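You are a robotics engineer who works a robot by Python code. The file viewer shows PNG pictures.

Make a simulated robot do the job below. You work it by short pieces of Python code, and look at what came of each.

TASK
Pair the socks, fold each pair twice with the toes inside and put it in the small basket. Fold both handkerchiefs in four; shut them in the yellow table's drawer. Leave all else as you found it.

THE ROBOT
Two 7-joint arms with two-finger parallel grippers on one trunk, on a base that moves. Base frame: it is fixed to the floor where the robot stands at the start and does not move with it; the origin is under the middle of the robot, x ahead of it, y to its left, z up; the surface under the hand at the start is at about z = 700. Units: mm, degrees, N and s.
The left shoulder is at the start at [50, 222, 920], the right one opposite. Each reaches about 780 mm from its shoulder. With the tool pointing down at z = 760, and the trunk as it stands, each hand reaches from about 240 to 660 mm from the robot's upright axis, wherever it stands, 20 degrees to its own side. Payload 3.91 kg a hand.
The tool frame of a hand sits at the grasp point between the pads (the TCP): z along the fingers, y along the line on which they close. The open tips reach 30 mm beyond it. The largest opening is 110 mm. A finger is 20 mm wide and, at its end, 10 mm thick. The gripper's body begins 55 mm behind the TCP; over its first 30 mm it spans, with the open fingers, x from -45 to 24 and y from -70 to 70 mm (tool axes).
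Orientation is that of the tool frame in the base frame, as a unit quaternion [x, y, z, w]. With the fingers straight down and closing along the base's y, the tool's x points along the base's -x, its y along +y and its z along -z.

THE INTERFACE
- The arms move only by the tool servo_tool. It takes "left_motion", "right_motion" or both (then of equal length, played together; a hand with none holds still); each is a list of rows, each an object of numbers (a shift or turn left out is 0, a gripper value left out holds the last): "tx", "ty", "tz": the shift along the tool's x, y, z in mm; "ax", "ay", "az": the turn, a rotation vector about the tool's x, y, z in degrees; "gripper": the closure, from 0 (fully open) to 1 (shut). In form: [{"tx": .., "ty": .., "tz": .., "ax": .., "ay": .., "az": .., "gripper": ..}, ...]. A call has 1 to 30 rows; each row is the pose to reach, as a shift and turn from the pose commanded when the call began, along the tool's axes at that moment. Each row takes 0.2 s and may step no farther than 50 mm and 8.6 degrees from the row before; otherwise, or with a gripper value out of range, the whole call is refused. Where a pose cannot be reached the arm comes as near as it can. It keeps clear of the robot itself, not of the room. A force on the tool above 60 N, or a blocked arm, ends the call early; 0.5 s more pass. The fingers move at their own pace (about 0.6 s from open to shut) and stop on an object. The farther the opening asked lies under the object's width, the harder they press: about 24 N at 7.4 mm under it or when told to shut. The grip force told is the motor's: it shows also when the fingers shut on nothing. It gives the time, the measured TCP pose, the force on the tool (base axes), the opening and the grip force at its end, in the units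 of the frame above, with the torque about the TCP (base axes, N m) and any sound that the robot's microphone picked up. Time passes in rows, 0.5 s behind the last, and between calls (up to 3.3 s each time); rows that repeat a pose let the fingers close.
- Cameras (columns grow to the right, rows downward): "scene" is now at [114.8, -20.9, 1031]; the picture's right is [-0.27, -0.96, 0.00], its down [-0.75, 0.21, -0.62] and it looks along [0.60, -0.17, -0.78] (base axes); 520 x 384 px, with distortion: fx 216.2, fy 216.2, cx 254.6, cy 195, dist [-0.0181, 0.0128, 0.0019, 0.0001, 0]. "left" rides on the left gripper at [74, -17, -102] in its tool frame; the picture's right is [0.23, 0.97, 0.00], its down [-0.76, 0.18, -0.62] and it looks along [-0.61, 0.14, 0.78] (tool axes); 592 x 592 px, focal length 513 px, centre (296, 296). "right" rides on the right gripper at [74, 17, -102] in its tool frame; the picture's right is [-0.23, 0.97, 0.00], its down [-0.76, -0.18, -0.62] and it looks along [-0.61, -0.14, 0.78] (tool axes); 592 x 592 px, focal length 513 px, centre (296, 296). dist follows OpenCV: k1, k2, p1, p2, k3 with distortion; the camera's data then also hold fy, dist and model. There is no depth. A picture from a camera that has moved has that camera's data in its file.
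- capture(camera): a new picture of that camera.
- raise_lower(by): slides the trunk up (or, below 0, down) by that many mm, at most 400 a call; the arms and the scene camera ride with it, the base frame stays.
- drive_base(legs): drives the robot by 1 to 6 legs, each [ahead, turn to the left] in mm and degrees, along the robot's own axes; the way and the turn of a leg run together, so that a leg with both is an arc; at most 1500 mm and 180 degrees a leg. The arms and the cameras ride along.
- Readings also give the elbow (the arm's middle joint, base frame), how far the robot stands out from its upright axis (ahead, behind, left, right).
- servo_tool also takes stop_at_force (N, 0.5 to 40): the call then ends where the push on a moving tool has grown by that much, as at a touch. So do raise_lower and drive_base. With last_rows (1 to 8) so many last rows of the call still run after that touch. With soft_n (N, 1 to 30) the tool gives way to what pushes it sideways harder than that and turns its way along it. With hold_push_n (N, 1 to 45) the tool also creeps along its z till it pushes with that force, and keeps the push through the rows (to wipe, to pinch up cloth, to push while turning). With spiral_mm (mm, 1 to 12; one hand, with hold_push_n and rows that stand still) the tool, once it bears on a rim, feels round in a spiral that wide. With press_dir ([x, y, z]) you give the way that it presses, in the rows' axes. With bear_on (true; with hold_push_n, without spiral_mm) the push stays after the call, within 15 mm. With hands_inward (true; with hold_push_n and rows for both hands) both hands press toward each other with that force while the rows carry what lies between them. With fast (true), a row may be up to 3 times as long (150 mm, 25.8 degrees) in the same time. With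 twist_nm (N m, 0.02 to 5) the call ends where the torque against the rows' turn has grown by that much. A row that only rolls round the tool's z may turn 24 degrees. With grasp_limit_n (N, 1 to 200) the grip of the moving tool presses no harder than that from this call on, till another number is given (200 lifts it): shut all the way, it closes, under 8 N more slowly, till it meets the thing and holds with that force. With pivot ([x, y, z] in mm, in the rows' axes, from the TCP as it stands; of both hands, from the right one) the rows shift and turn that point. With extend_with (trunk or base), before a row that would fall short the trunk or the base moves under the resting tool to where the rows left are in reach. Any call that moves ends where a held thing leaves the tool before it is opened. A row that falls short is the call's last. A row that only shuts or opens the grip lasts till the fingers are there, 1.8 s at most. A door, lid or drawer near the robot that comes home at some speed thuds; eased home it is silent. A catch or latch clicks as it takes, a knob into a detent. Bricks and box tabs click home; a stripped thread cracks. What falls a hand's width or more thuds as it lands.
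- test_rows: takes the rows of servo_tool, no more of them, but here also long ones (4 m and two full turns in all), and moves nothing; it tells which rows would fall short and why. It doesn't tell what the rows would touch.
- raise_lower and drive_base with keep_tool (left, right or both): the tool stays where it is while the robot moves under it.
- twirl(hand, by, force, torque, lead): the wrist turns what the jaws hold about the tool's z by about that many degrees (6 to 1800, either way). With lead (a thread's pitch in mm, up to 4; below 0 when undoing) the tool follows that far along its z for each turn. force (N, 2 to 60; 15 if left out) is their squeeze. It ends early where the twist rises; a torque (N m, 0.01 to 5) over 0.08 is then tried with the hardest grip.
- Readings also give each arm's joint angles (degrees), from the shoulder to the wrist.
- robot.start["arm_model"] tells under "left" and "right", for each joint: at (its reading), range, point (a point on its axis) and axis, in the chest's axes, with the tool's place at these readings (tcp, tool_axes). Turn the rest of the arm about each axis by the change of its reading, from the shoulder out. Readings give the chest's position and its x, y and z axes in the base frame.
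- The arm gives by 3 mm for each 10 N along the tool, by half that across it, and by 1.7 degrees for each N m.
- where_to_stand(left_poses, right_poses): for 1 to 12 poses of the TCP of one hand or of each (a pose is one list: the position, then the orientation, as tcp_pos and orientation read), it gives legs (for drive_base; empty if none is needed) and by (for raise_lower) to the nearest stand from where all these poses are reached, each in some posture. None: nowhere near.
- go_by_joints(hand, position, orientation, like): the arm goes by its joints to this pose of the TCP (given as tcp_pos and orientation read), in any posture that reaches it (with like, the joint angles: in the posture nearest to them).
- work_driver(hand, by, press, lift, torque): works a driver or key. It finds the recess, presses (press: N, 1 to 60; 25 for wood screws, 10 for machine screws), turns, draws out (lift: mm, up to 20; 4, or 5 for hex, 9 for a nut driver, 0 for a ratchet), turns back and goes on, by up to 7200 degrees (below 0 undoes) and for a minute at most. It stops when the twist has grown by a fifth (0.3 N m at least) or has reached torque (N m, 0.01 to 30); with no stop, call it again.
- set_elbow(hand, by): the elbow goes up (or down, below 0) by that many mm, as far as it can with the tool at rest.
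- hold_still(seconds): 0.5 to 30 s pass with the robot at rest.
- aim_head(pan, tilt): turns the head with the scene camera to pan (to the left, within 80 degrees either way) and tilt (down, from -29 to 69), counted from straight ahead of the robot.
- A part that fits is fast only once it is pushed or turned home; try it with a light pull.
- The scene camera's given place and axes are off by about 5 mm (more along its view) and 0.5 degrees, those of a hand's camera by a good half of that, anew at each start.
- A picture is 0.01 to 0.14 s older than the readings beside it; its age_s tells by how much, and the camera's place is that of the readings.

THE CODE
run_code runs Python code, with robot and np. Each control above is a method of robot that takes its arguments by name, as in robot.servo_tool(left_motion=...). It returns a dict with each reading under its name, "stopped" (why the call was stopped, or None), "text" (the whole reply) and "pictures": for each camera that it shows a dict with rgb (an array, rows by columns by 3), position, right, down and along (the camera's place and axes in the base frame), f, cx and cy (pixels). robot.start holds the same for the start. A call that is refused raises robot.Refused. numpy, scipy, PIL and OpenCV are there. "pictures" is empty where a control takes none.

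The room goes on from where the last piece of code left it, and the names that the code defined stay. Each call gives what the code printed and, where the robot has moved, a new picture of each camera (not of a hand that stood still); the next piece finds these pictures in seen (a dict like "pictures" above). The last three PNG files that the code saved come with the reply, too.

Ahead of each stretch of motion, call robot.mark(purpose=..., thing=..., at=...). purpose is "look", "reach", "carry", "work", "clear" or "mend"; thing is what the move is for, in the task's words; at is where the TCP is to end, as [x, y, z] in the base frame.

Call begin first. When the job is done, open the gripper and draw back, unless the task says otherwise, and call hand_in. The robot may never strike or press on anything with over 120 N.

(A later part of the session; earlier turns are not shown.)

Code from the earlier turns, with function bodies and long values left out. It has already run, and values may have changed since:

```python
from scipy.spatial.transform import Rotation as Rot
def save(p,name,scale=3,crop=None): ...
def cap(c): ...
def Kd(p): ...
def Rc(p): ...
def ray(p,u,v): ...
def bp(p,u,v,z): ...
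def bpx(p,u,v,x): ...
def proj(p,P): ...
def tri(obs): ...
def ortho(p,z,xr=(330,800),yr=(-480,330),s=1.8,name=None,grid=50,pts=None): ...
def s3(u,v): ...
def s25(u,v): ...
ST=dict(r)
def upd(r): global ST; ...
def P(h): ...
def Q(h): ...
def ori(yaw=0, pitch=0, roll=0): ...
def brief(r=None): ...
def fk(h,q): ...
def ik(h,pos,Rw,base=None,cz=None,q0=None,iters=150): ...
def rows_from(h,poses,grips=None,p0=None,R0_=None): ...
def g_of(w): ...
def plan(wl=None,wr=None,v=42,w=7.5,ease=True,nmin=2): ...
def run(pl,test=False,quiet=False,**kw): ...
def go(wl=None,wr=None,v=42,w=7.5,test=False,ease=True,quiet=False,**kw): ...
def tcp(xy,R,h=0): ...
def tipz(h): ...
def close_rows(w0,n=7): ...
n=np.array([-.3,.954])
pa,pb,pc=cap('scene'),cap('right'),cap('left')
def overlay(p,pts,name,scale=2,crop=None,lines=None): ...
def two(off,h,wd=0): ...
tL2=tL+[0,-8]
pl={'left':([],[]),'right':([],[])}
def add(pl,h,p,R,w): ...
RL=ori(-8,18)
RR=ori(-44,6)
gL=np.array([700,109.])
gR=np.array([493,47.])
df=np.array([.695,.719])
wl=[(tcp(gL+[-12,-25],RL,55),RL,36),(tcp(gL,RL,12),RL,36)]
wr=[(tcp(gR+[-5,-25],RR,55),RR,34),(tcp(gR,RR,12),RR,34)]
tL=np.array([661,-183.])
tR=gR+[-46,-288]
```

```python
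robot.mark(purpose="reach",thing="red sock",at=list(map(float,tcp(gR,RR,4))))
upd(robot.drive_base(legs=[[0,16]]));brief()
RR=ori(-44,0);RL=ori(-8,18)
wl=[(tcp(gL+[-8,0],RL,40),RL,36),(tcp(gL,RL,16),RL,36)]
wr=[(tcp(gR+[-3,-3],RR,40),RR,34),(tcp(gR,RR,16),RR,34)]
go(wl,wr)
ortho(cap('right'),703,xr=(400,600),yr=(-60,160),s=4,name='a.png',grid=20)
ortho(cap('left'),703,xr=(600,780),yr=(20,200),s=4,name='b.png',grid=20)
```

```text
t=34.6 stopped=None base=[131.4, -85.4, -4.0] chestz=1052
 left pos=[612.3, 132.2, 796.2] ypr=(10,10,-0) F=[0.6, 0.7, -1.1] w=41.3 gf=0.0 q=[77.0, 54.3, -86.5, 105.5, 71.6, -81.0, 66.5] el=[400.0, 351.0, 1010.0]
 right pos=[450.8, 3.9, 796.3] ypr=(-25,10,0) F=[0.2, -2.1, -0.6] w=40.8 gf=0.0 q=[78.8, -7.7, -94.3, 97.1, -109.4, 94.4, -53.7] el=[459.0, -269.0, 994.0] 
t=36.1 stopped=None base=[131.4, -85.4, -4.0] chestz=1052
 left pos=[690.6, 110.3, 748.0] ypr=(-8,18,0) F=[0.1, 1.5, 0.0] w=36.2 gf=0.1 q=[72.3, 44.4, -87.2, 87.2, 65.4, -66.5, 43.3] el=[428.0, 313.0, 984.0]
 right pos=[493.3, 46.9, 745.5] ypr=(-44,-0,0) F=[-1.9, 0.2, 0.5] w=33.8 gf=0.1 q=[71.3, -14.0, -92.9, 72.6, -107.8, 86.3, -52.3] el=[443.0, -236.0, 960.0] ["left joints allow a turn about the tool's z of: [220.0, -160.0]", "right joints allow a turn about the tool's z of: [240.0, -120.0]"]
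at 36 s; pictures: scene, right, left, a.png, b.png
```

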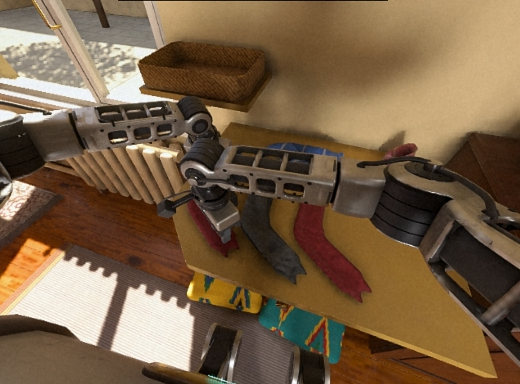

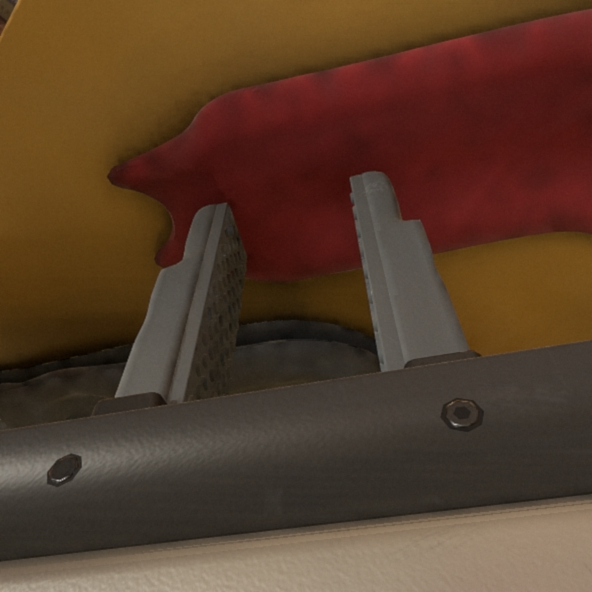

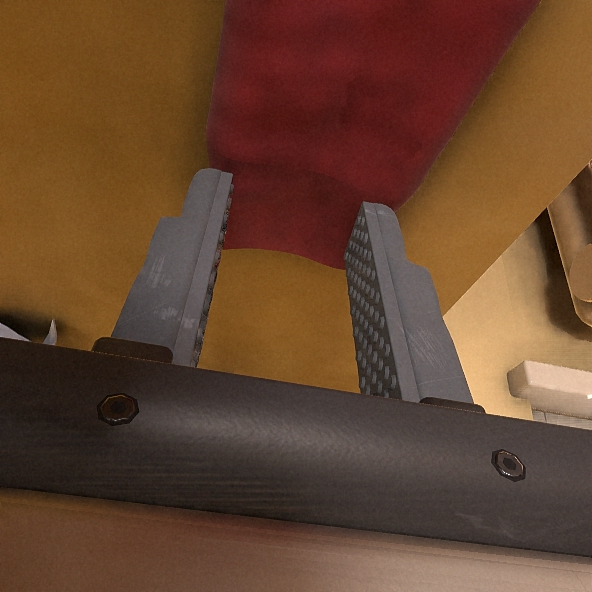

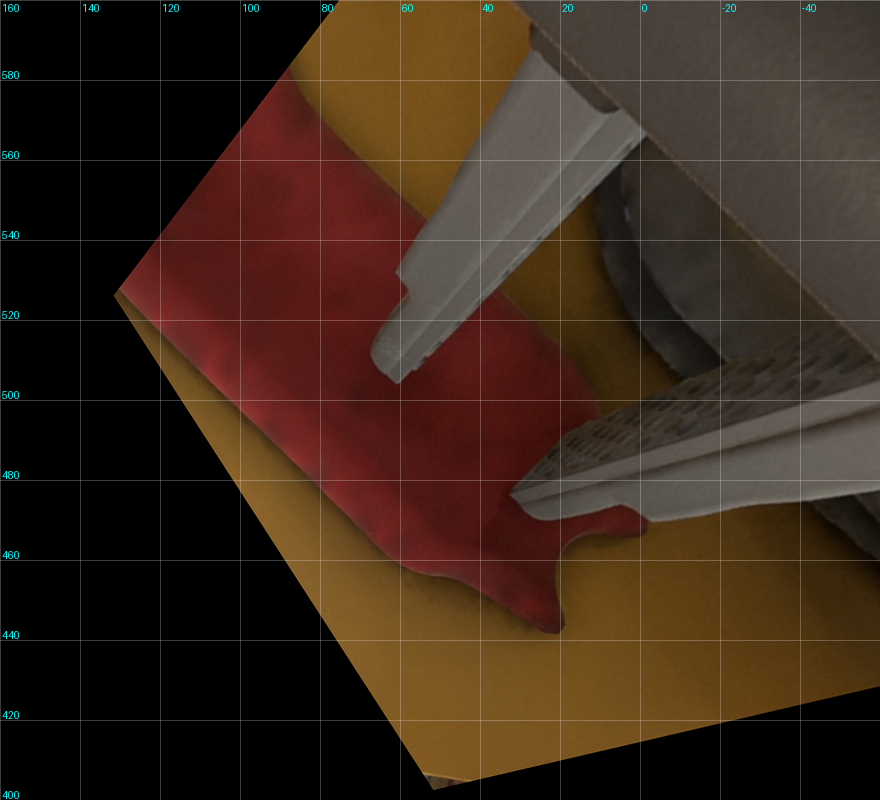

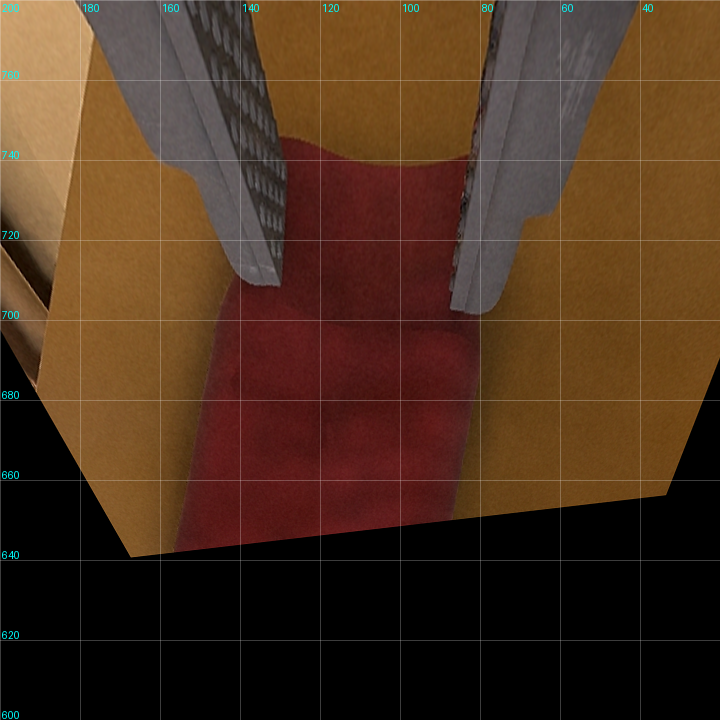

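```python
def tipxy(h): return (P(h)+30*Q(h).apply([0,0,1]))[:2]
def pinch(targets,force=7,nclose=7,nwait=3,h=4.5):
    """targets: hand->(xy,R,w). goes down to h over the table, presses, closes slowly"""
    rows={}
    for hd,(xy,R,w) in targets.items():
        pA=tcp(xy,R,h);z=R.apply([0,0,1])
        poses=[((P(hd)+pA)/2,R),(pA,R)]+[(pA+z*.1*(i+1),R) for i in range(nwait)]
        gr=[None]*len(poses)
        for i in range(nclose+2):
            poses.append((pA+z*.1*(nwait+i+1),R));gr.append(min(1.,g_of(w*(1-(i+1)/nclose))))
        poses.append(poses[-1]);gr.append(1.)
        rows[hd+'_motion']=rows_from(hd,poses,gr)
    r=upd(robot.servo_tool(**rows,hold_push_n=force));brief(r);print({hd:round(tipz(hd),1) for hd in targets});return r
gL=np.array([704,111.]);gR=np.array([493,47.])
r=pinch({'left':(gL,RL,36),'right':(gR,RR,34)})
ok=all(1.5<ST[h+'_gripper_width']<9 for h in('left','right'))
if ok:
    gL=tipxy('left');gR=tipxy('right')
    shL=np.array([-46,-292.]);shR=np.array([-46,-286.5])
    tL=gL+shL;tR=gR+shR+14*df
    robot.mark(purpose="carry",thing="red sock onto its mate",at=list(map(float,tcp(tR,RR,6))))
    wl=[(tcp(gL+[-3,0],RL,25),RL,0),(tcp(gL+.1*shL+[-8,0],RL,95),RL,0),(tcp(gL+.65*shL,RL,105),RL,0),(tcp(tL+n*24,RL,70),RL,0)]
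    wr=[(tcp(gR+5*df,RR,25),RR,0),(tcp(gR+.1*shR+14*df+[-8,0],RR,95),RR,0),(tcp(gR+.65*shR+14*df,RR,105),RR,0),(tcp(tR+n*24,RR,70),RR,0)]
    go(wl,wr,v=30)
    ortho(cap('right'),703,xr=(370,600),yr=(-320,-100),s=4,name='a.png',grid=20)
    ortho(cap('left'),703,xr=(560,740),yr=(-280,-80),s=4,name='b.png',grid=20)
```

```text
t=44.4 stopped=None base=[131.4, -85.4, -4.0] chestz=1052
 left pos=[697.8, 111.3, 733.6] ypr=(-8,19,-0) F=[0.0, 0.5, 7.5] w=5.0 gf=2.9 q=[70.4, 43.3, -87.0, 84.2, 64.4, -63.9, 41.9] el=[429.0, 309.0, 976.0]
 right pos=[492.5, 47.6, 732.3] ypr=(-44,-0,0) F=[0.2, 1.0, 6.7] w=5.1 gf=4.0 q=[70.1, -14.1, -94.0, 71.5, -108.6, 84.6, -53.0] el=[441.0, -235.0, 954.0] ["left joints allow a turn about the tool's z of: [220.0, -140.0]", "right joints allow a turn about the tool's z of: [240.0, -120.0]"]
{'left': np.float64(702.0), 'right': np.float64(702.2)}
t=47.6 stopped=None base=[131.4, -85.3, -4.0] chestz=1052
 left pos=[643.3, -157.2, 796.9] ypr=(-8,18,0) F=[0.9, 0.3, -1.1] w=4.6 gf=1.9 q=[78.3, 5.4, -88.1, 76.0, 62.2, -81.2, 68.1] el=[491.0, 122.0, 992.0]
 right pos=[448.0, -205.5, 797.7] ypr=(-44,0,-0) F=[0.7, 0.6, 1.3] w=3.2 gf=23.7 q=[73.3, 37.0, -86.6, 125.4, -105.0, 92.6, -52.0] el=[397.0, -488.0, 982.0] ["left joints allow a turn about the tool's z of: [240.0, -140.0]", "right joints allow a turn about the tool's z of: [230.0, -120.0]"]
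at 48 s; pictures: scene, right, left, a.png, b.png
```

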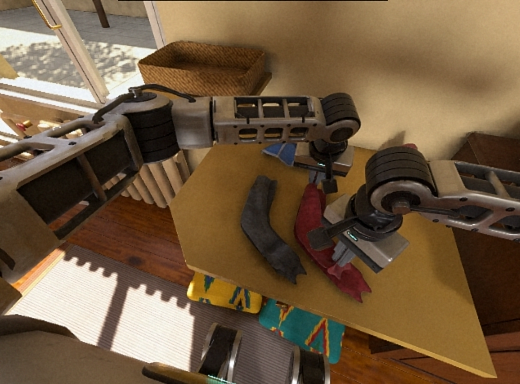

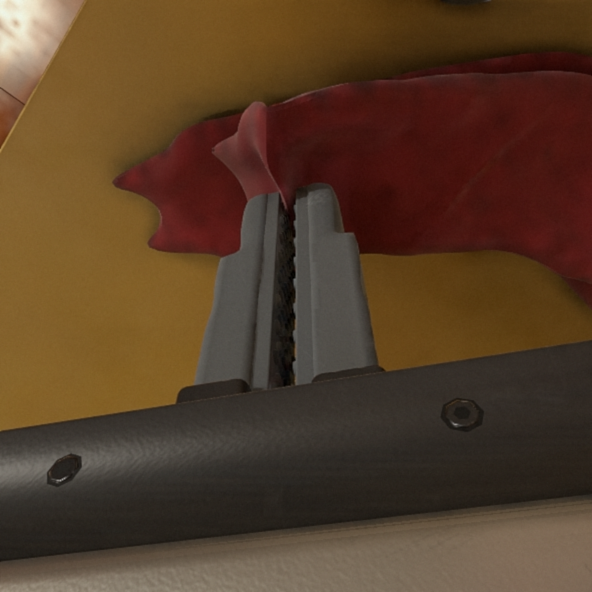

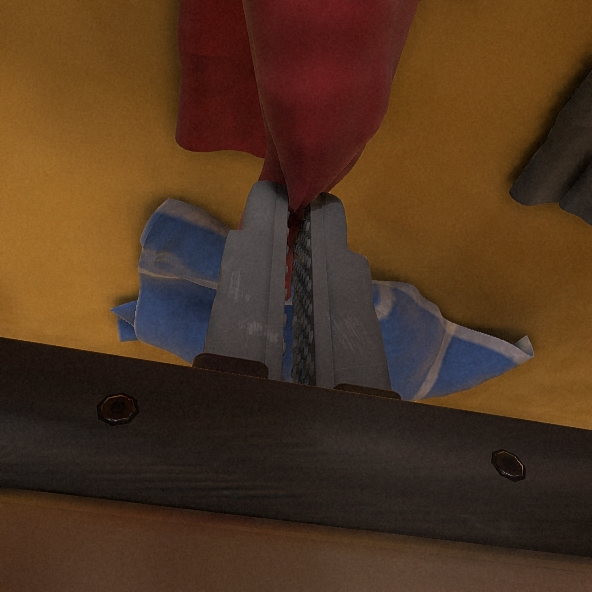

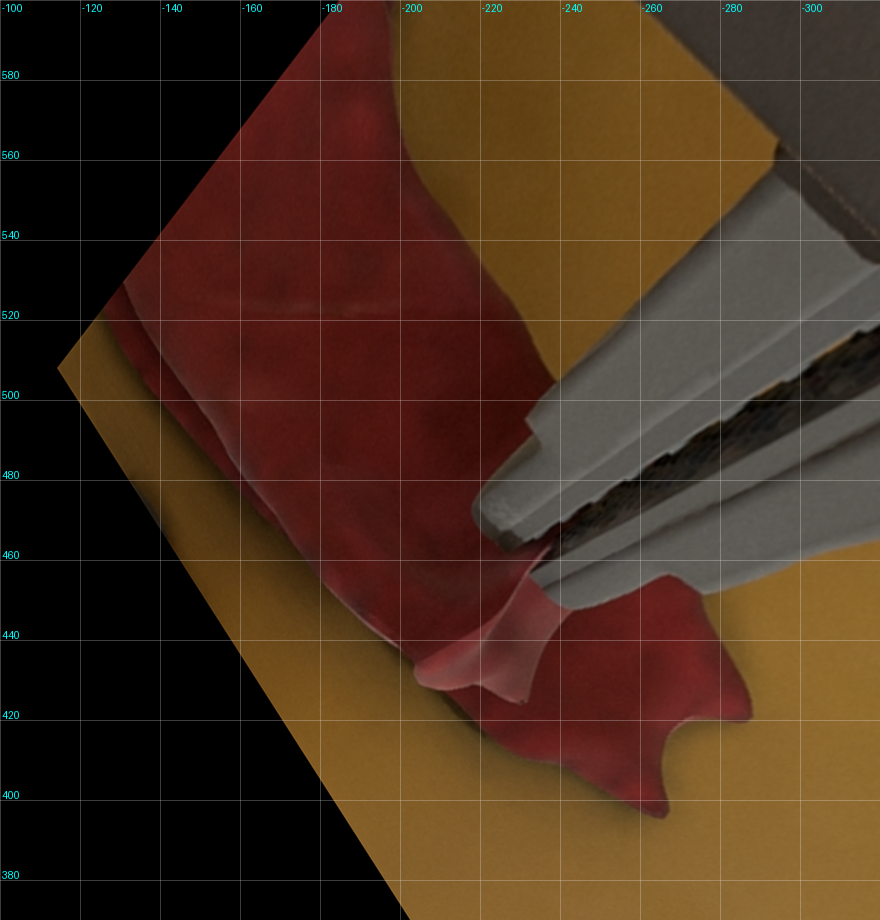

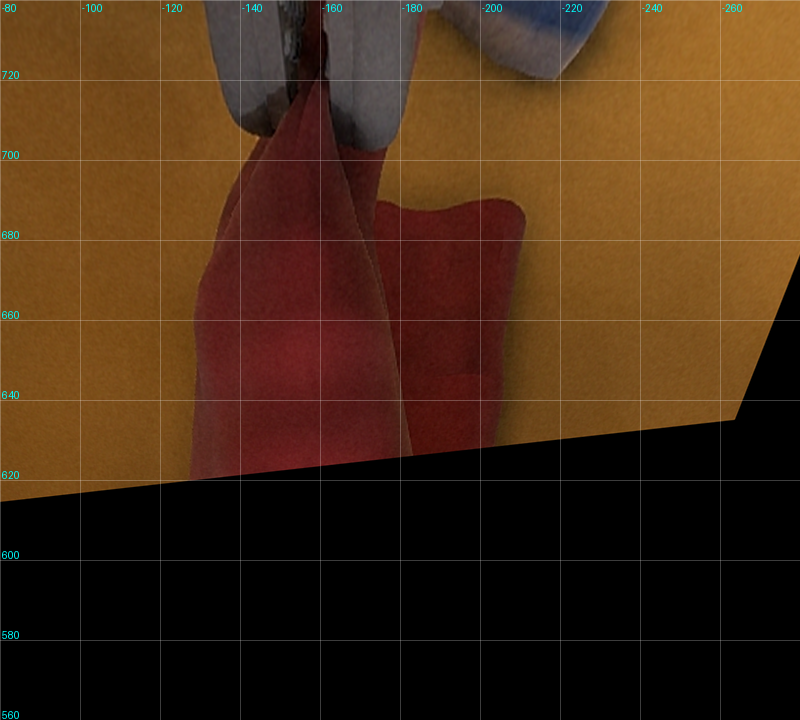

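```python
tL=gL+[-50,-288]
W=[two(22,45),two(9,24),two(0,9),two(0,4)]
pl=plan([a for a,b in W],[b for a,b in W],v=20)
add(pl,'left',tcp(tL,RL,3.5),RL,0);add(pl,'right',tcp(tR,RR,3.5),RR,0)
for k in range(1,7):
    wv=3.5+k*6.0
    add(pl,'left',tcp(tL,RL,3.5+.1*k),RL,wv);add(pl,'right',tcp(tR-df*(wv-3.5)/2*(k-.5)/k*.9,RR,3.5+.1*k),RR,wv)
run(pl)
robot.mark(purpose="clear",thing="red sock",at=list(map(float,tcp(tR-17*df,RR,60))))
eR=tR-df*16
wl=[(tcp(tL,RL,18),RL,41),(tcp(tL+[-25,35],RL,80),RL,41),(tcp(tL+[-60,150],RL,130),ori(-8,12),41)]
wr=[(tcp(eR,RR,18),RR,41),(tcp(eR+[-5,-10],RR,70),RR,41),(tcp(eR+[-30,-60],RR,110),RR,41)]
go(wl,wr)
p4=cap('scene')
ortho(p4,704,xr=(350,780),yr=(-350,100),s=2.6,name='a.png')
ortho(cap('right'),704,xr=(370,700),yr=(-350,-100),s=3,name='b.png',grid=20)
```

```text
t=50.8 stopped=None base=[131.4, -85.4, -4.0] chestz=1052
 left pos=[648.5, -176.8, 735.6] ypr=(-8,18,0) F=[-1.2, -0.3, -0.4] w=39.8 gf=0.0 q=[72.1, -0.2, -90.8, 66.0, 57.0, -74.5, 66.6] el=[480.0, 94.0, 961.0]
 right pos=[446.4, -239.2, 734.5] ypr=(-44,-0,0) F=[0.2, -0.1, 2.1] w=39.7 gf=0.5 q=[66.4, 44.0, -91.8, 123.5, -114.4, 84.1, -59.2] el=[364.0, -515.0, 960.0] ["left joints allow a turn about the tool's z of: [240.0, -140.0]", "right joints allow a turn about the tool's z of: [250.0, -120.0]"]
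t=52.6 stopped=None base=[131.4, -85.4, -4.0] chestz=1053
 left pos=[588.7, -26.2, 861.4] ypr=(-8,12,0) F=[0.8, -0.4, -1.9] w=40.0 gf=0.0 q=[82.2, 31.6, -81.6, 106.2, 73.7, -91.6, 68.6] el=[470.0, 255.0, 1020.0]
 right pos=[414.6, -299.6, 840.6] ypr=(-44,-0,-0) F=[-0.5, -1.0, -0.4] w=39.5 gf=0.1 q=[76.5, 60.4, -81.0, 138.0, -96.3, 93.3, -63.3] el=[312.0, -568.0, 1017.0] ["left joints allow a turn about the tool's z of: [240.0, -110.0]", "right joints allow a turn about the tool's z of: [230.0, -110.0]"]
at 53 s; pictures: scene, right, left, a.png, b.png
```

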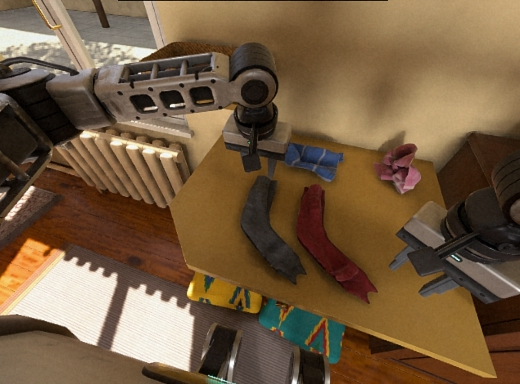

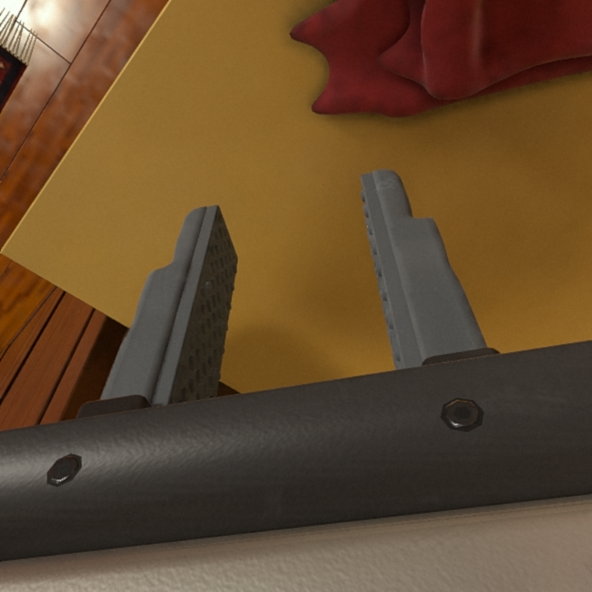

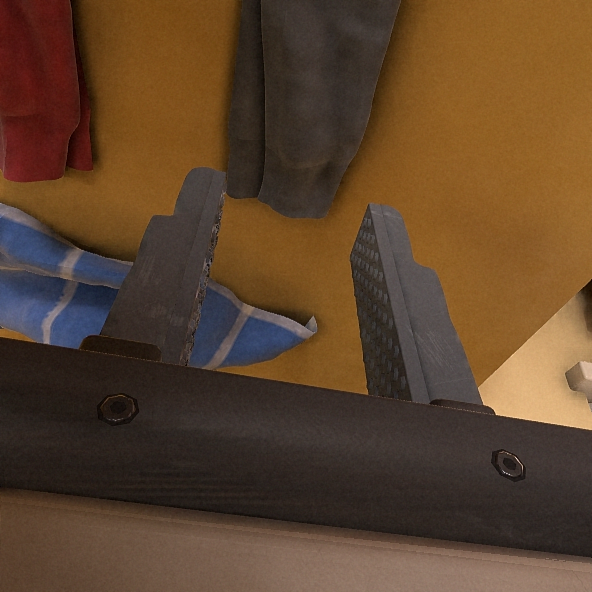

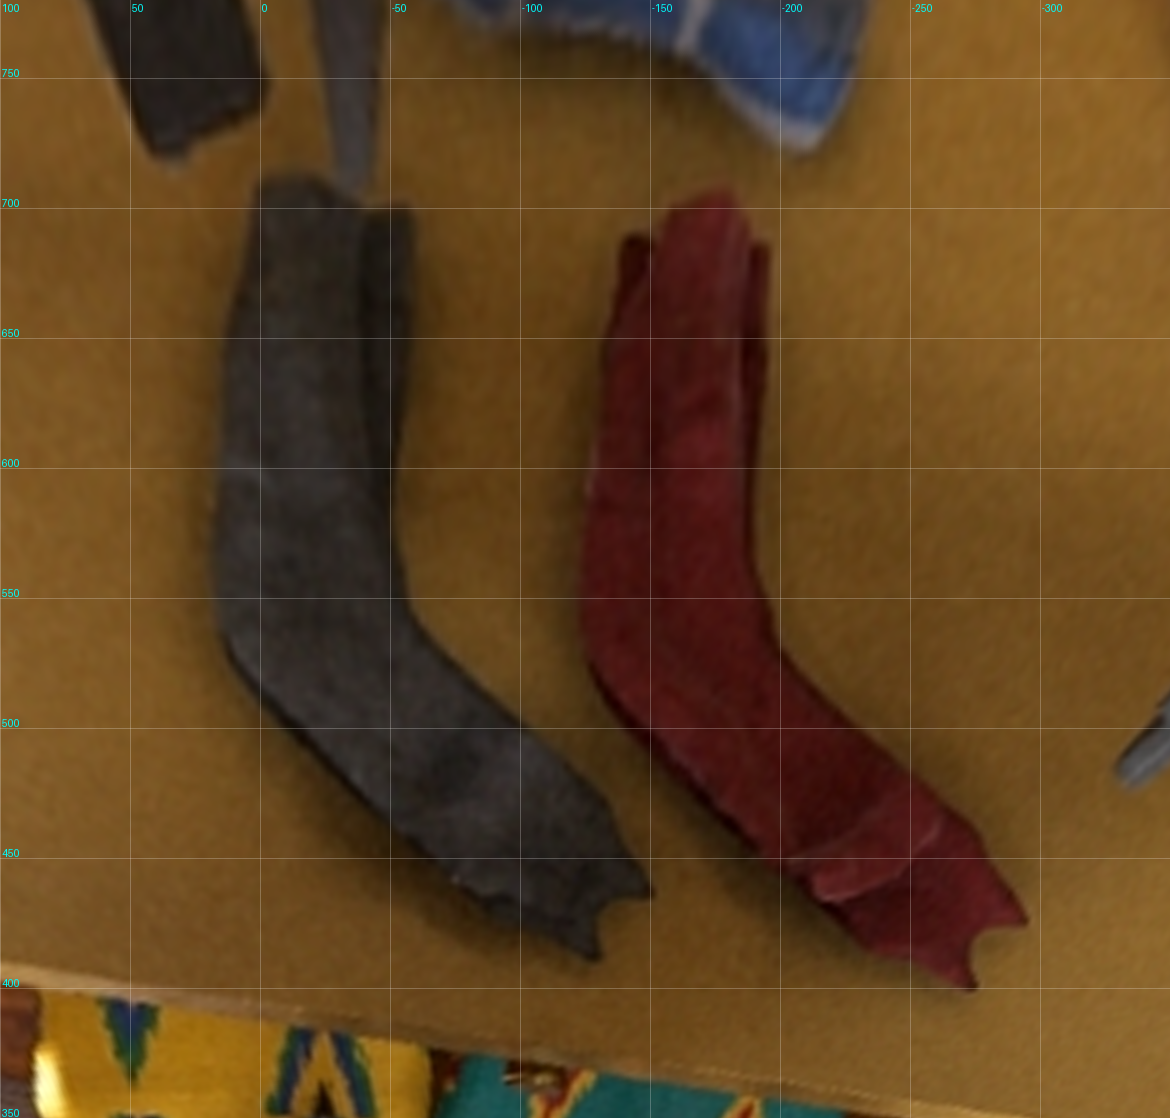

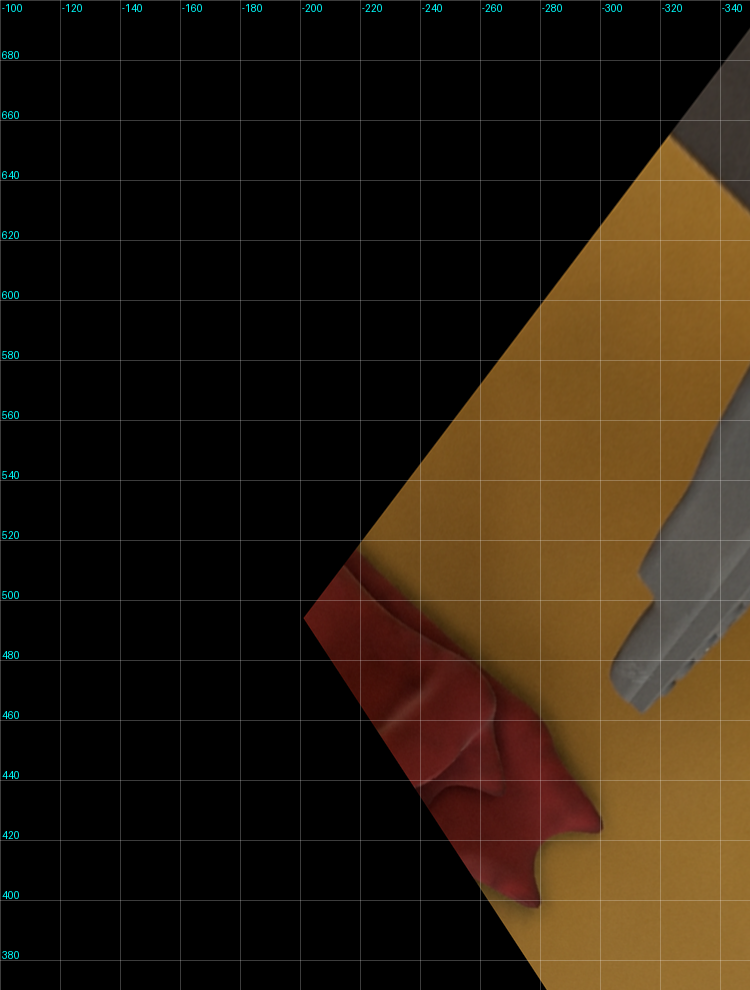

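```python
from scipy.optimize import least_squares
pl4,pr4=cap('left'),cap('right')
ortho(pl4,704,xr=(560,860),yr=(-260,60),s=3.5,name='b.png',grid=20)
H=[bp(pr4,290,36,702),bp(pr4,313,110,702),bp(pl4,228,193,702),bp(pl4,92,169,702),bp(pl4,326,216,706)]
S=[[399,-276,704],[425,-295,704],[701,-58,704],[690,-139,704],[710,1,704]]
print(np.round(H))
uvS=proj(p4,S)
def corr(p,x):
    q=dict(p);R=Rot.from_rotvec(x[:3]).as_matrix()@Rc(p)
    q['right'],q['down'],q['along']=R;q['position']=np.array(p['position'])+Rc(p).T@x[3:];return q
f=lambda x:np.r_[(proj(corr(p4,x),H)-uvS).ravel()/.5,x[:3]/np.radians(.5),x[3:]/5]
XS=least_squares(f,np.zeros(6)).x;print(np.degrees(XS[:3]),XS[3:],np.round(f(XS)[:10]*.5,1))
def sc(): return corr(cap('scene'),XS)
ortho(corr(p4,XS),704,xr=(380,740),yr=(-320,40),s=3,name='a.png',grid=20)
```

```text
[[ 399. -280.  702.]
 [ 425. -301.  702.]
 [ 697.  -67.  702.]
 [ 688. -147.  702.]
 [ 704.   -6.  706.]]
[ 0.18898669 -0.38838969 -0.0686933 ] [3.21303517 1.49942879 4.59902453] [-0.5 -0.1  0.3 -0.1  0.4  0.6  0.3 -0.  -0.4 -0.2]
at 53 s; pictures: b.png, a.png
```

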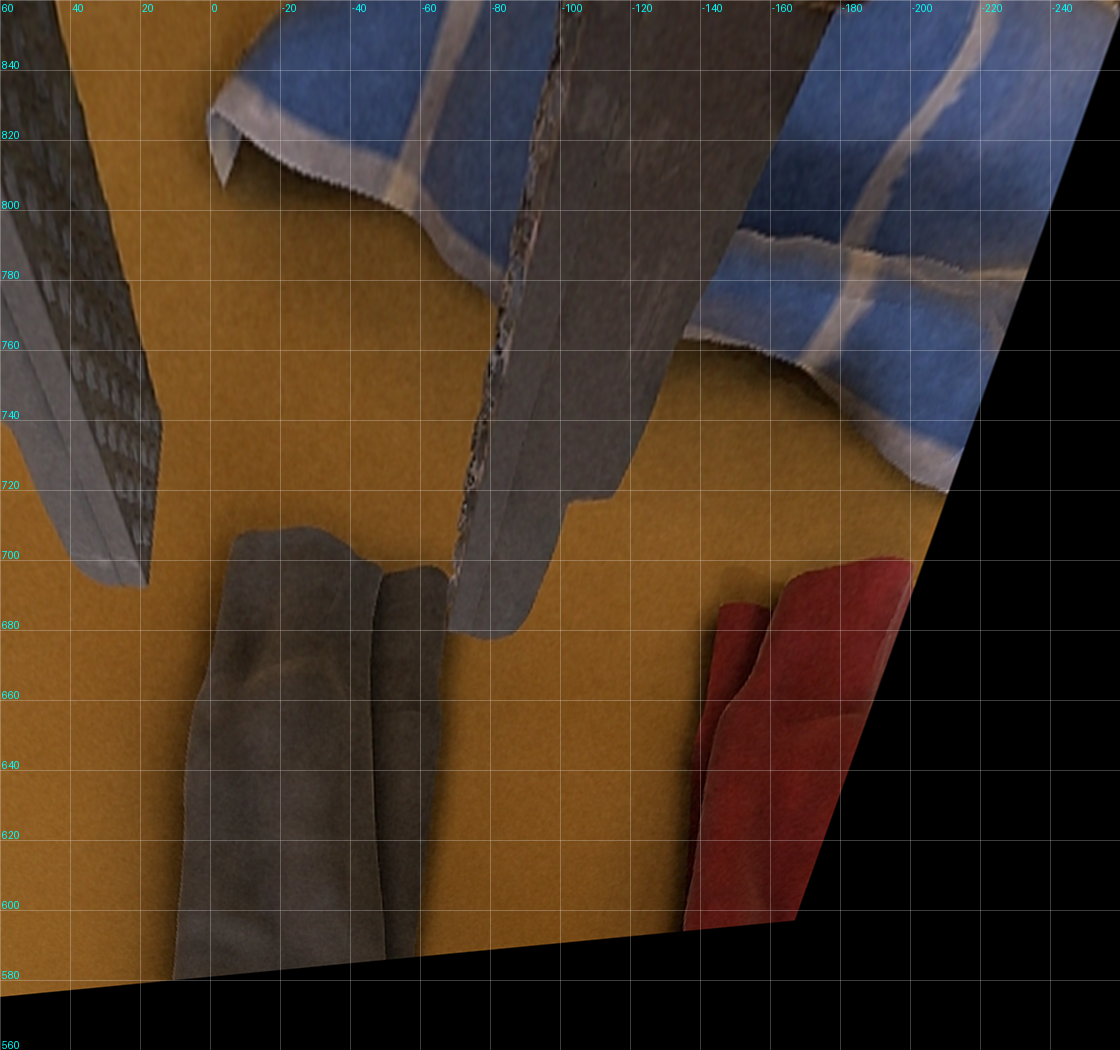

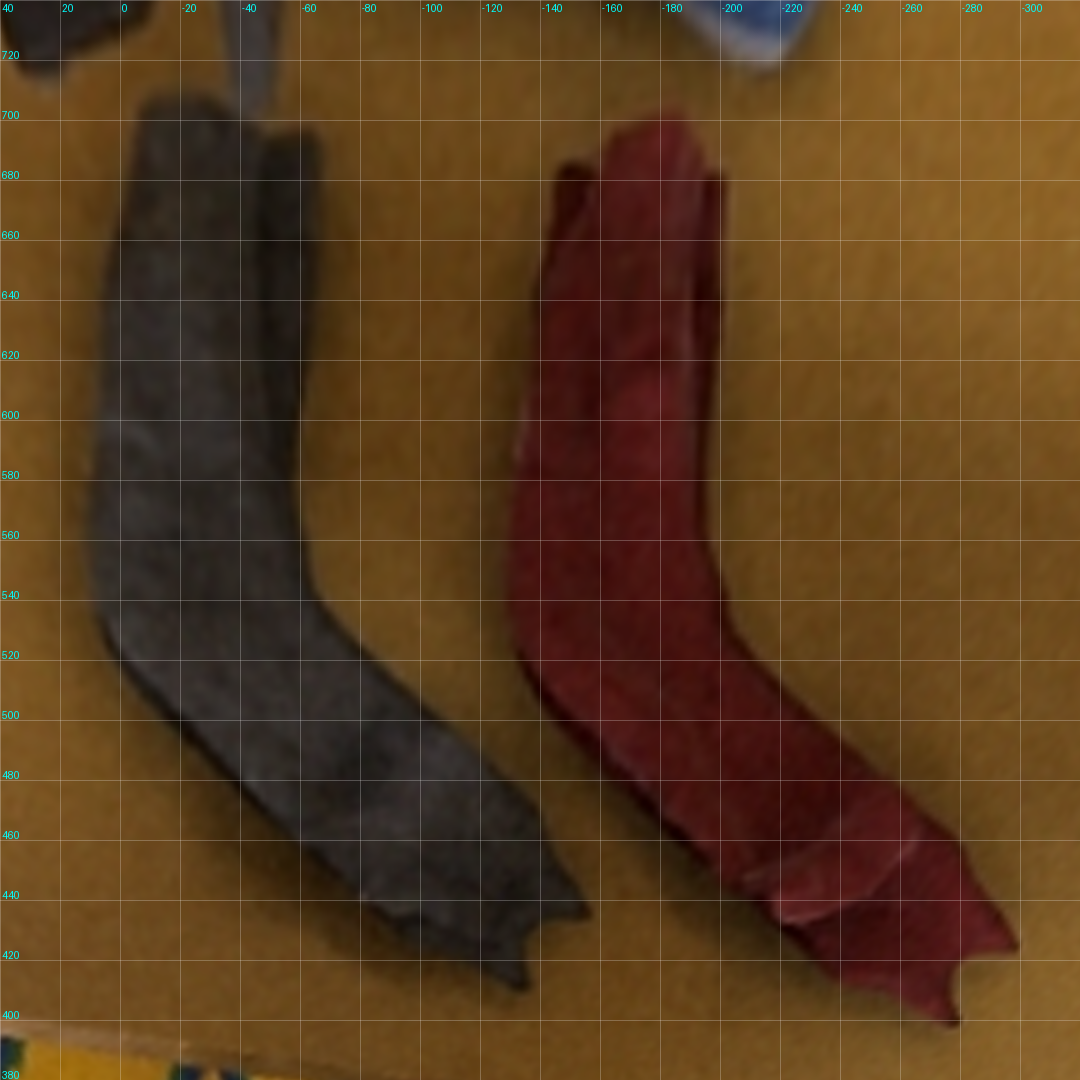

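```python
RL=ori(-43,0);df=np.array([.682,.731]);gL=np.array([462,-105.])
robot.mark(purpose="reach",thing="toes of the grey pair",at=list(map(float,tcp(gL,RL,5))))
print(ik('left',tcp(gL,RL),RL))
go([(tcp(gL+[15,10],RL,60),RL,36),(tcp(gL,RL,22),RL,36)])
ortho(cap('left'),705,xr=(390,570),yr=(-190,-10),s=5,name='a.png',grid=20,pts=[gL+df*18,gL-df*18,gL-df*28])
```

```text
(array([ 70.,  17., -95., 107.,  68., -85.,  53.]), 0.0, 0.0, array([473., 182., 951.]))
t=54.6 stopped=None base=[131.4, -85.4, -4.0] chestz=1052
 left pos=[462.6, -106.4, 751.5] ypr=(-43,-0,0) F=[0.7, 1.0, -1.0] w=36.0 gf=0.1 q=[72.2, 16.5, -93.8, 108.7, 71.0, -87.4, 54.5] el=[479.0, 181.0, 962.0]
 right pos=[414.9, -299.4, 840.5] ypr=(-44,-0,-0) F=[-0.6, -1.2, -0.4] w=39.5 gf=0.1 q=[76.6, 60.3, -81.0, 137.9, -96.2, 93.4, -63.2] el=[313.0, -568.0, 1017.0] ["left joints allow a turn about the tool's z of: [230.0, -130.0]"]
at 55 s; pictures: scene, left, a.png
```

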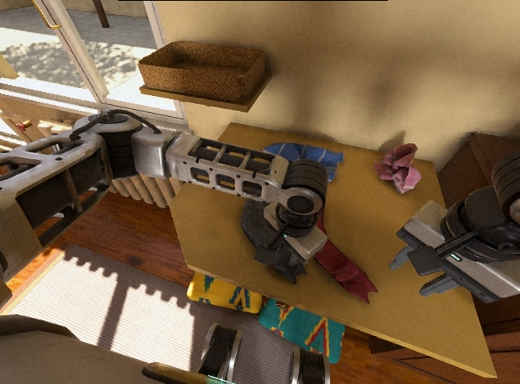

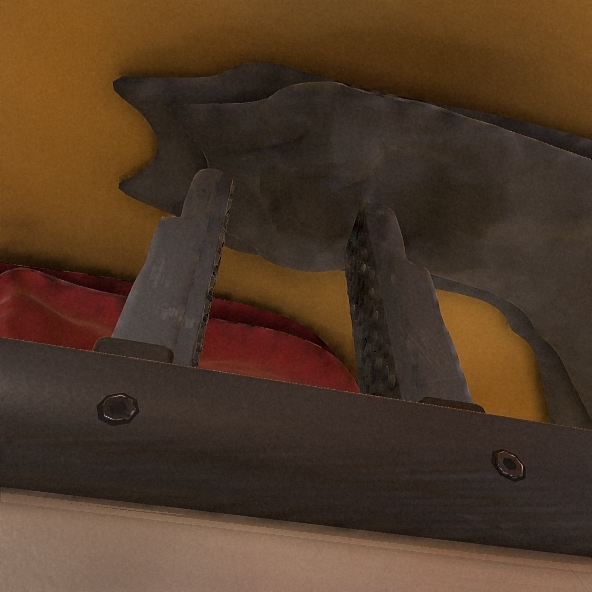

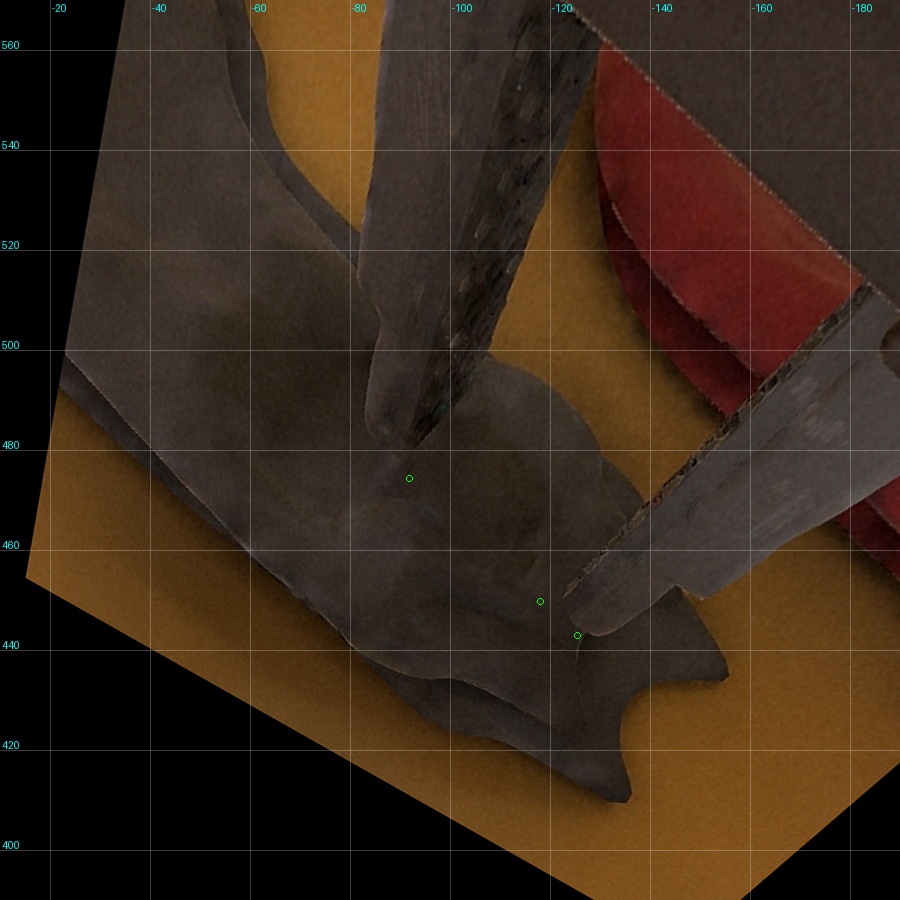

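```python
def pinch(targets,force=7,nclose=6,nwait=3,h=6.5,wend=4):
    """targets: hand->(xy,R,w,keep). keep=+1: the finger on the tool's +y stays put, -1 the other, 0 both move"""
    rows={}
    for hd,(xy,R,w,keep) in targets.items():
        pA=tcp(xy,R,h);z=R.apply([0,0,1]);y=R.apply([0,1,0])
        poses=[((P(hd)+pA)/2,R),(pA,R)]+[(pA+z*.1*(i+1),R) for i in range(nwait)]
        gr=[None]*len(poses)
        for i in range(nclose):
            wi=w*(1-(i+1)/nclose)
            poses.append((pA+z*.1*(nwait+i+1)+y*keep*(w-max(wi,wend))/2,R));gr.append(min(1.,g_of(wi)))
        for i in range(3): poses.append(poses[-1]);gr.append(1.)
        rows[hd+'_motion']=rows_from(hd,poses,gr)
    r=upd(robot.servo_tool(**rows,hold_push_n=force));brief(r);print({hd:round(float(tipz(hd)),1) for hd in targets});return r
r=pinch({'left':(gL+df*1,RL,36,1)},force=8,wend=7)
save(cap('left'),'a.png',1.5)
```

```text
t=62.4 stopped=None base=[131.4, -85.4, -4.0] chestz=1052
 left pos=[471.3, -95.1, 734.0] ypr=(-44,1,-0) F=[-2.2, -2.2, 7.8] w=6.9 gf=5.3 q=[70.6, 18.9, -94.9, 107.9, 68.7, -84.9, 51.0] el=[475.0, 193.0, 955.0]
 right pos=[414.5, -299.6, 840.6] ypr=(-44,-0,-0) F=[-0.6, -1.7, -0.3] w=39.5 gf=0.0 q=[76.6, 60.3, -81.0, 137.9, -96.2, 93.4, -63.2] el=[313.0, -568.0, 1017.0] ["left joints allow a turn about the tool's z of: [230.0, -140.0]"]
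{'left': 703.9}
at 62 s; pictures: scene, left, a.png
```

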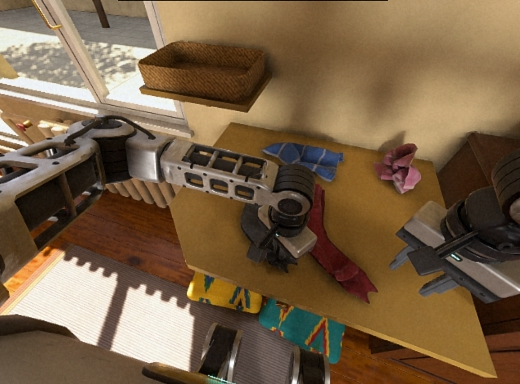

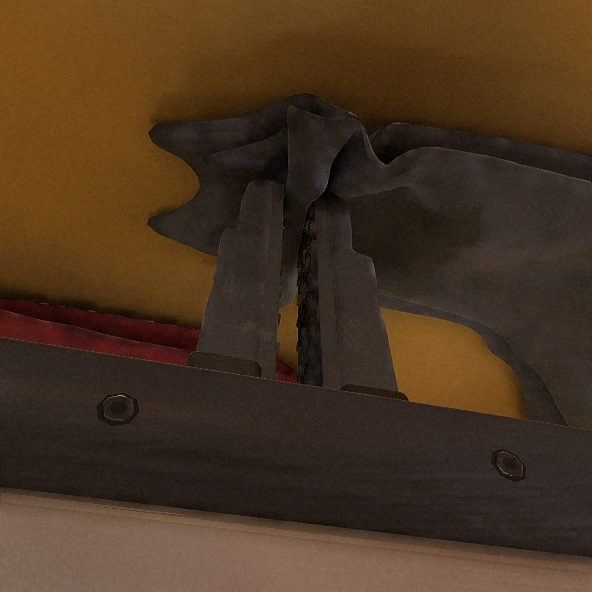

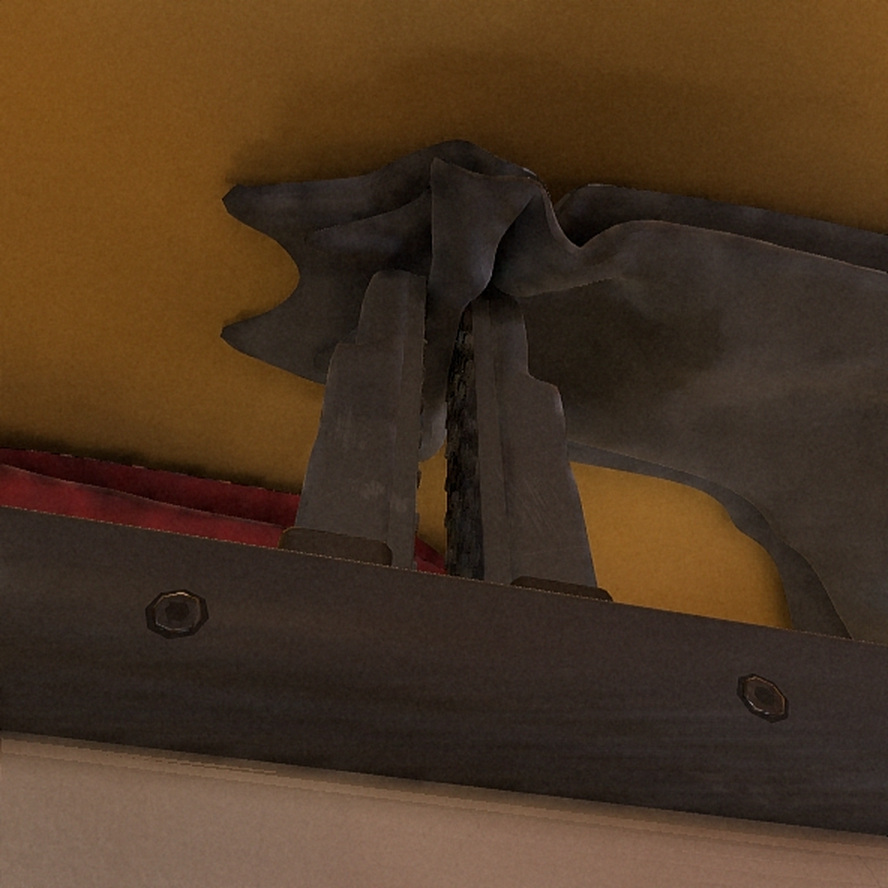

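```python
def fold_way(G,G2,yaw0,yaw1,hmax,hend,roll1=0,pitch0=0,pitch1=0,h0=4,ts=(.06,.2,.5,.8,1.),roll0=0):
    W=[]
    for t in ts:
        R=ori(yaw0+(yaw1-yaw0)*t,pitch0+(pitch1-pitch0)*t,roll0+(roll1-roll0)*t)
        s=(1-abs(2*t-1)**1.6)
        h=(h0+(hend-h0)*t)*(1-s)+hmax*s
        W.append((tcp(np.array(G)+(np.array(G2)-G)*t,R,h),R,0))
    return W
G=tipxy('left');G2=np.array([603,-30.])
robot.mark(purpose="work",thing="first fold of the grey pair",at=[603,-30,750])
W=fold_way(G,G2,-43,-94,66,20,roll1=-15)
go(W,v=16,w=6)
ortho(cap('left'),710,xr=(480,730),yr=(-130,70),s=4,name='a.png',grid=20)
save(cap('scene'),'b.png',7,crop=(210,150,350,300))
```

```text
t=65.6 stopped=None base=[131.4, -85.4, -4.0] chestz=1052
 left pos=[611.1, -28.1, 744.3] ypr=(-94,-0,-15) F=[-0.2, 0.9, 0.1] w=6.7 gf=4.4 q=[74.5, 18.3, -88.6, 68.8, 89.0, -91.1, -39.3] el=[482.0, 190.0, 975.0]
 right pos=[414.9, -299.5, 840.5] ypr=(-44,-0,-0) F=[-1.1, -1.7, -0.4] w=39.5 gf=0.0 q=[76.6, 60.3, -81.0, 137.9, -96.2, 93.4, -63.2] el=[313.0, -568.0, 1017.0] ["left joints allow a turn about the tool's z of: [130.0, -210.0]"]
at 66 s; pictures: scene, left, a.png, b.png
```

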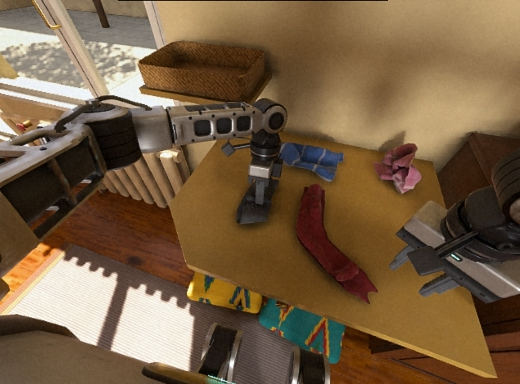

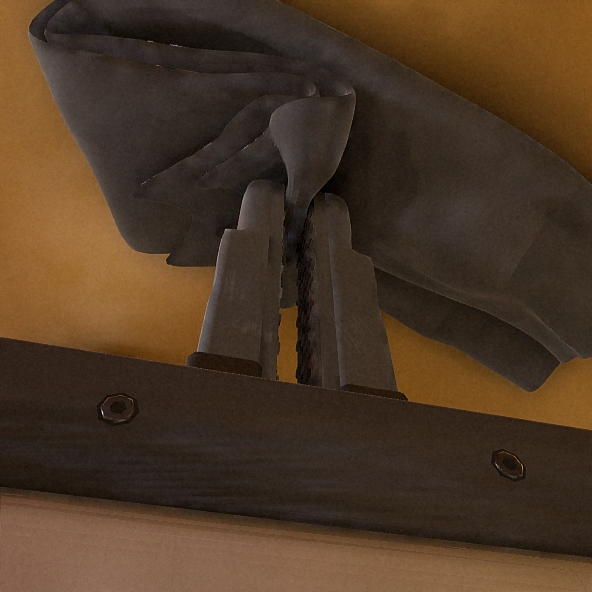

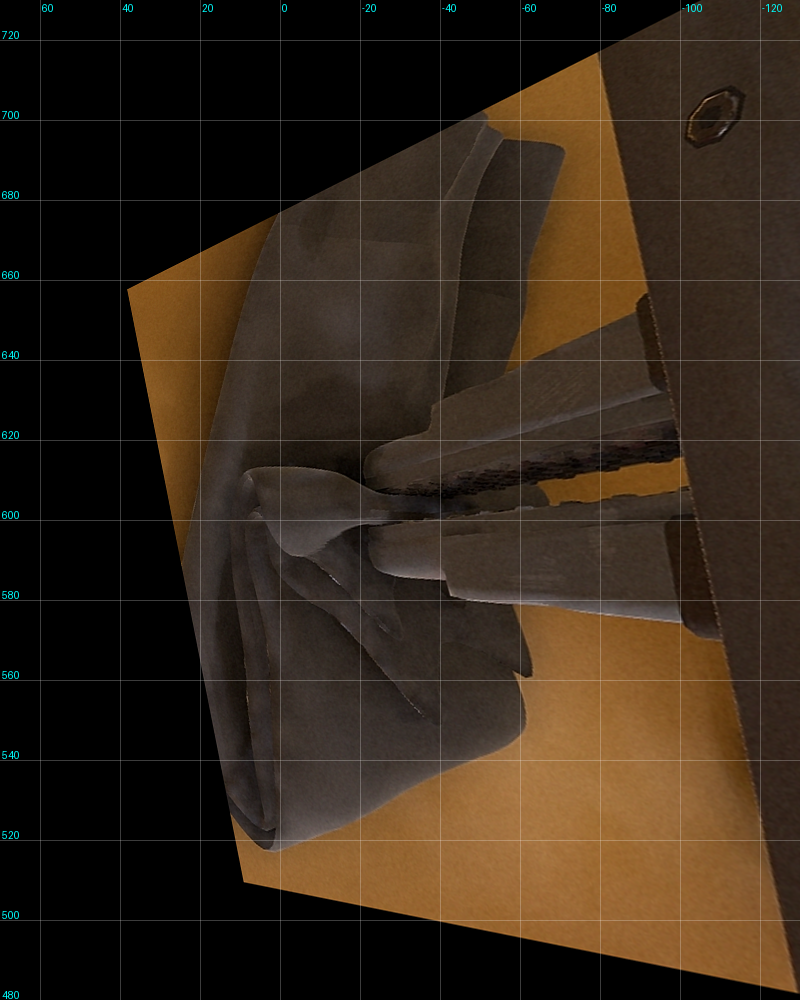

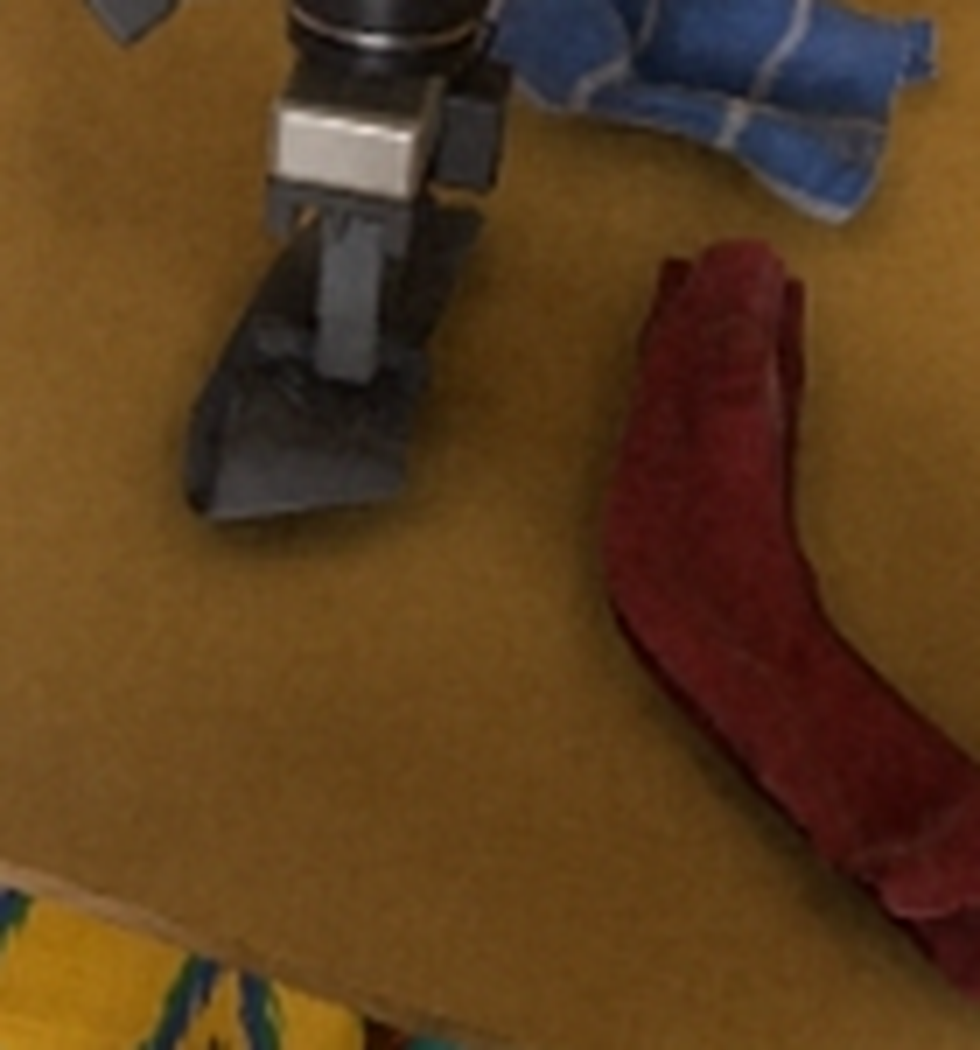

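```python
RL=ori(-94,0,-15);u=np.array([.997,-.076])
robot.mark(purpose="clear",thing="toes of the grey pair",at=[640,-32,790])
pl={'left':([],[])}
add(pl,'left',tcp(G2+u*1,RL,16),RL,0)
add(pl,'left',tcp(G2+u*4,RL,16),RL,16)
add(pl,'left',tcp(G2+u*11,RL,16),RL,26)
add(pl,'left',tcp(G2+u*19,RL,17),RL,36)
add(pl,'left',tcp(G2+u*28,RL,20),RL,36)
R1=ori(-94,0,-9);add(pl,'left',tcp(G2+u*38,R1,34),R1,36)
R1=ori(-94,0,-3);add(pl,'left',tcp(G2+u*47,R1,50),R1,36)
R1=ori(-94,0,0);add(pl,'left',tcp(G2+u*52,R1,56),R1,36)
run(pl)
ortho(cap('left'),710,xr=(480,730),yr=(-130,70),s=4,name='a.png',grid=20)
save(cap('scene'),'b.png',7,crop=(210,150,350,300))
```

```text
t=67.5 stopped=None base=[131.4, -85.4, -4.0] chestz=1052
 left pos=[654.8, -34.4, 786.0] ypr=(-94,-0,-0) F=[0.4, 0.0, -1.9] w=35.7 gf=0.1 q=[80.5, 19.8, -89.6, 73.5, 82.3, -85.2, -36.2] el=[487.0, 197.0, 1005.0]
 right pos=[414.8, -299.5, 840.4] ypr=(-44,-0,-0) F=[-1.2, -1.5, 0.0] w=39.5 gf=0.1 q=[76.6, 60.3, -81.0, 137.9, -96.2, 93.4, -63.2] el=[313.0, -568.0, 1017.0] ["left joints allow a turn about the tool's z of: [130.0, -210.0]"]
at 68 s; pictures: scene, left, a.png, b.png
```

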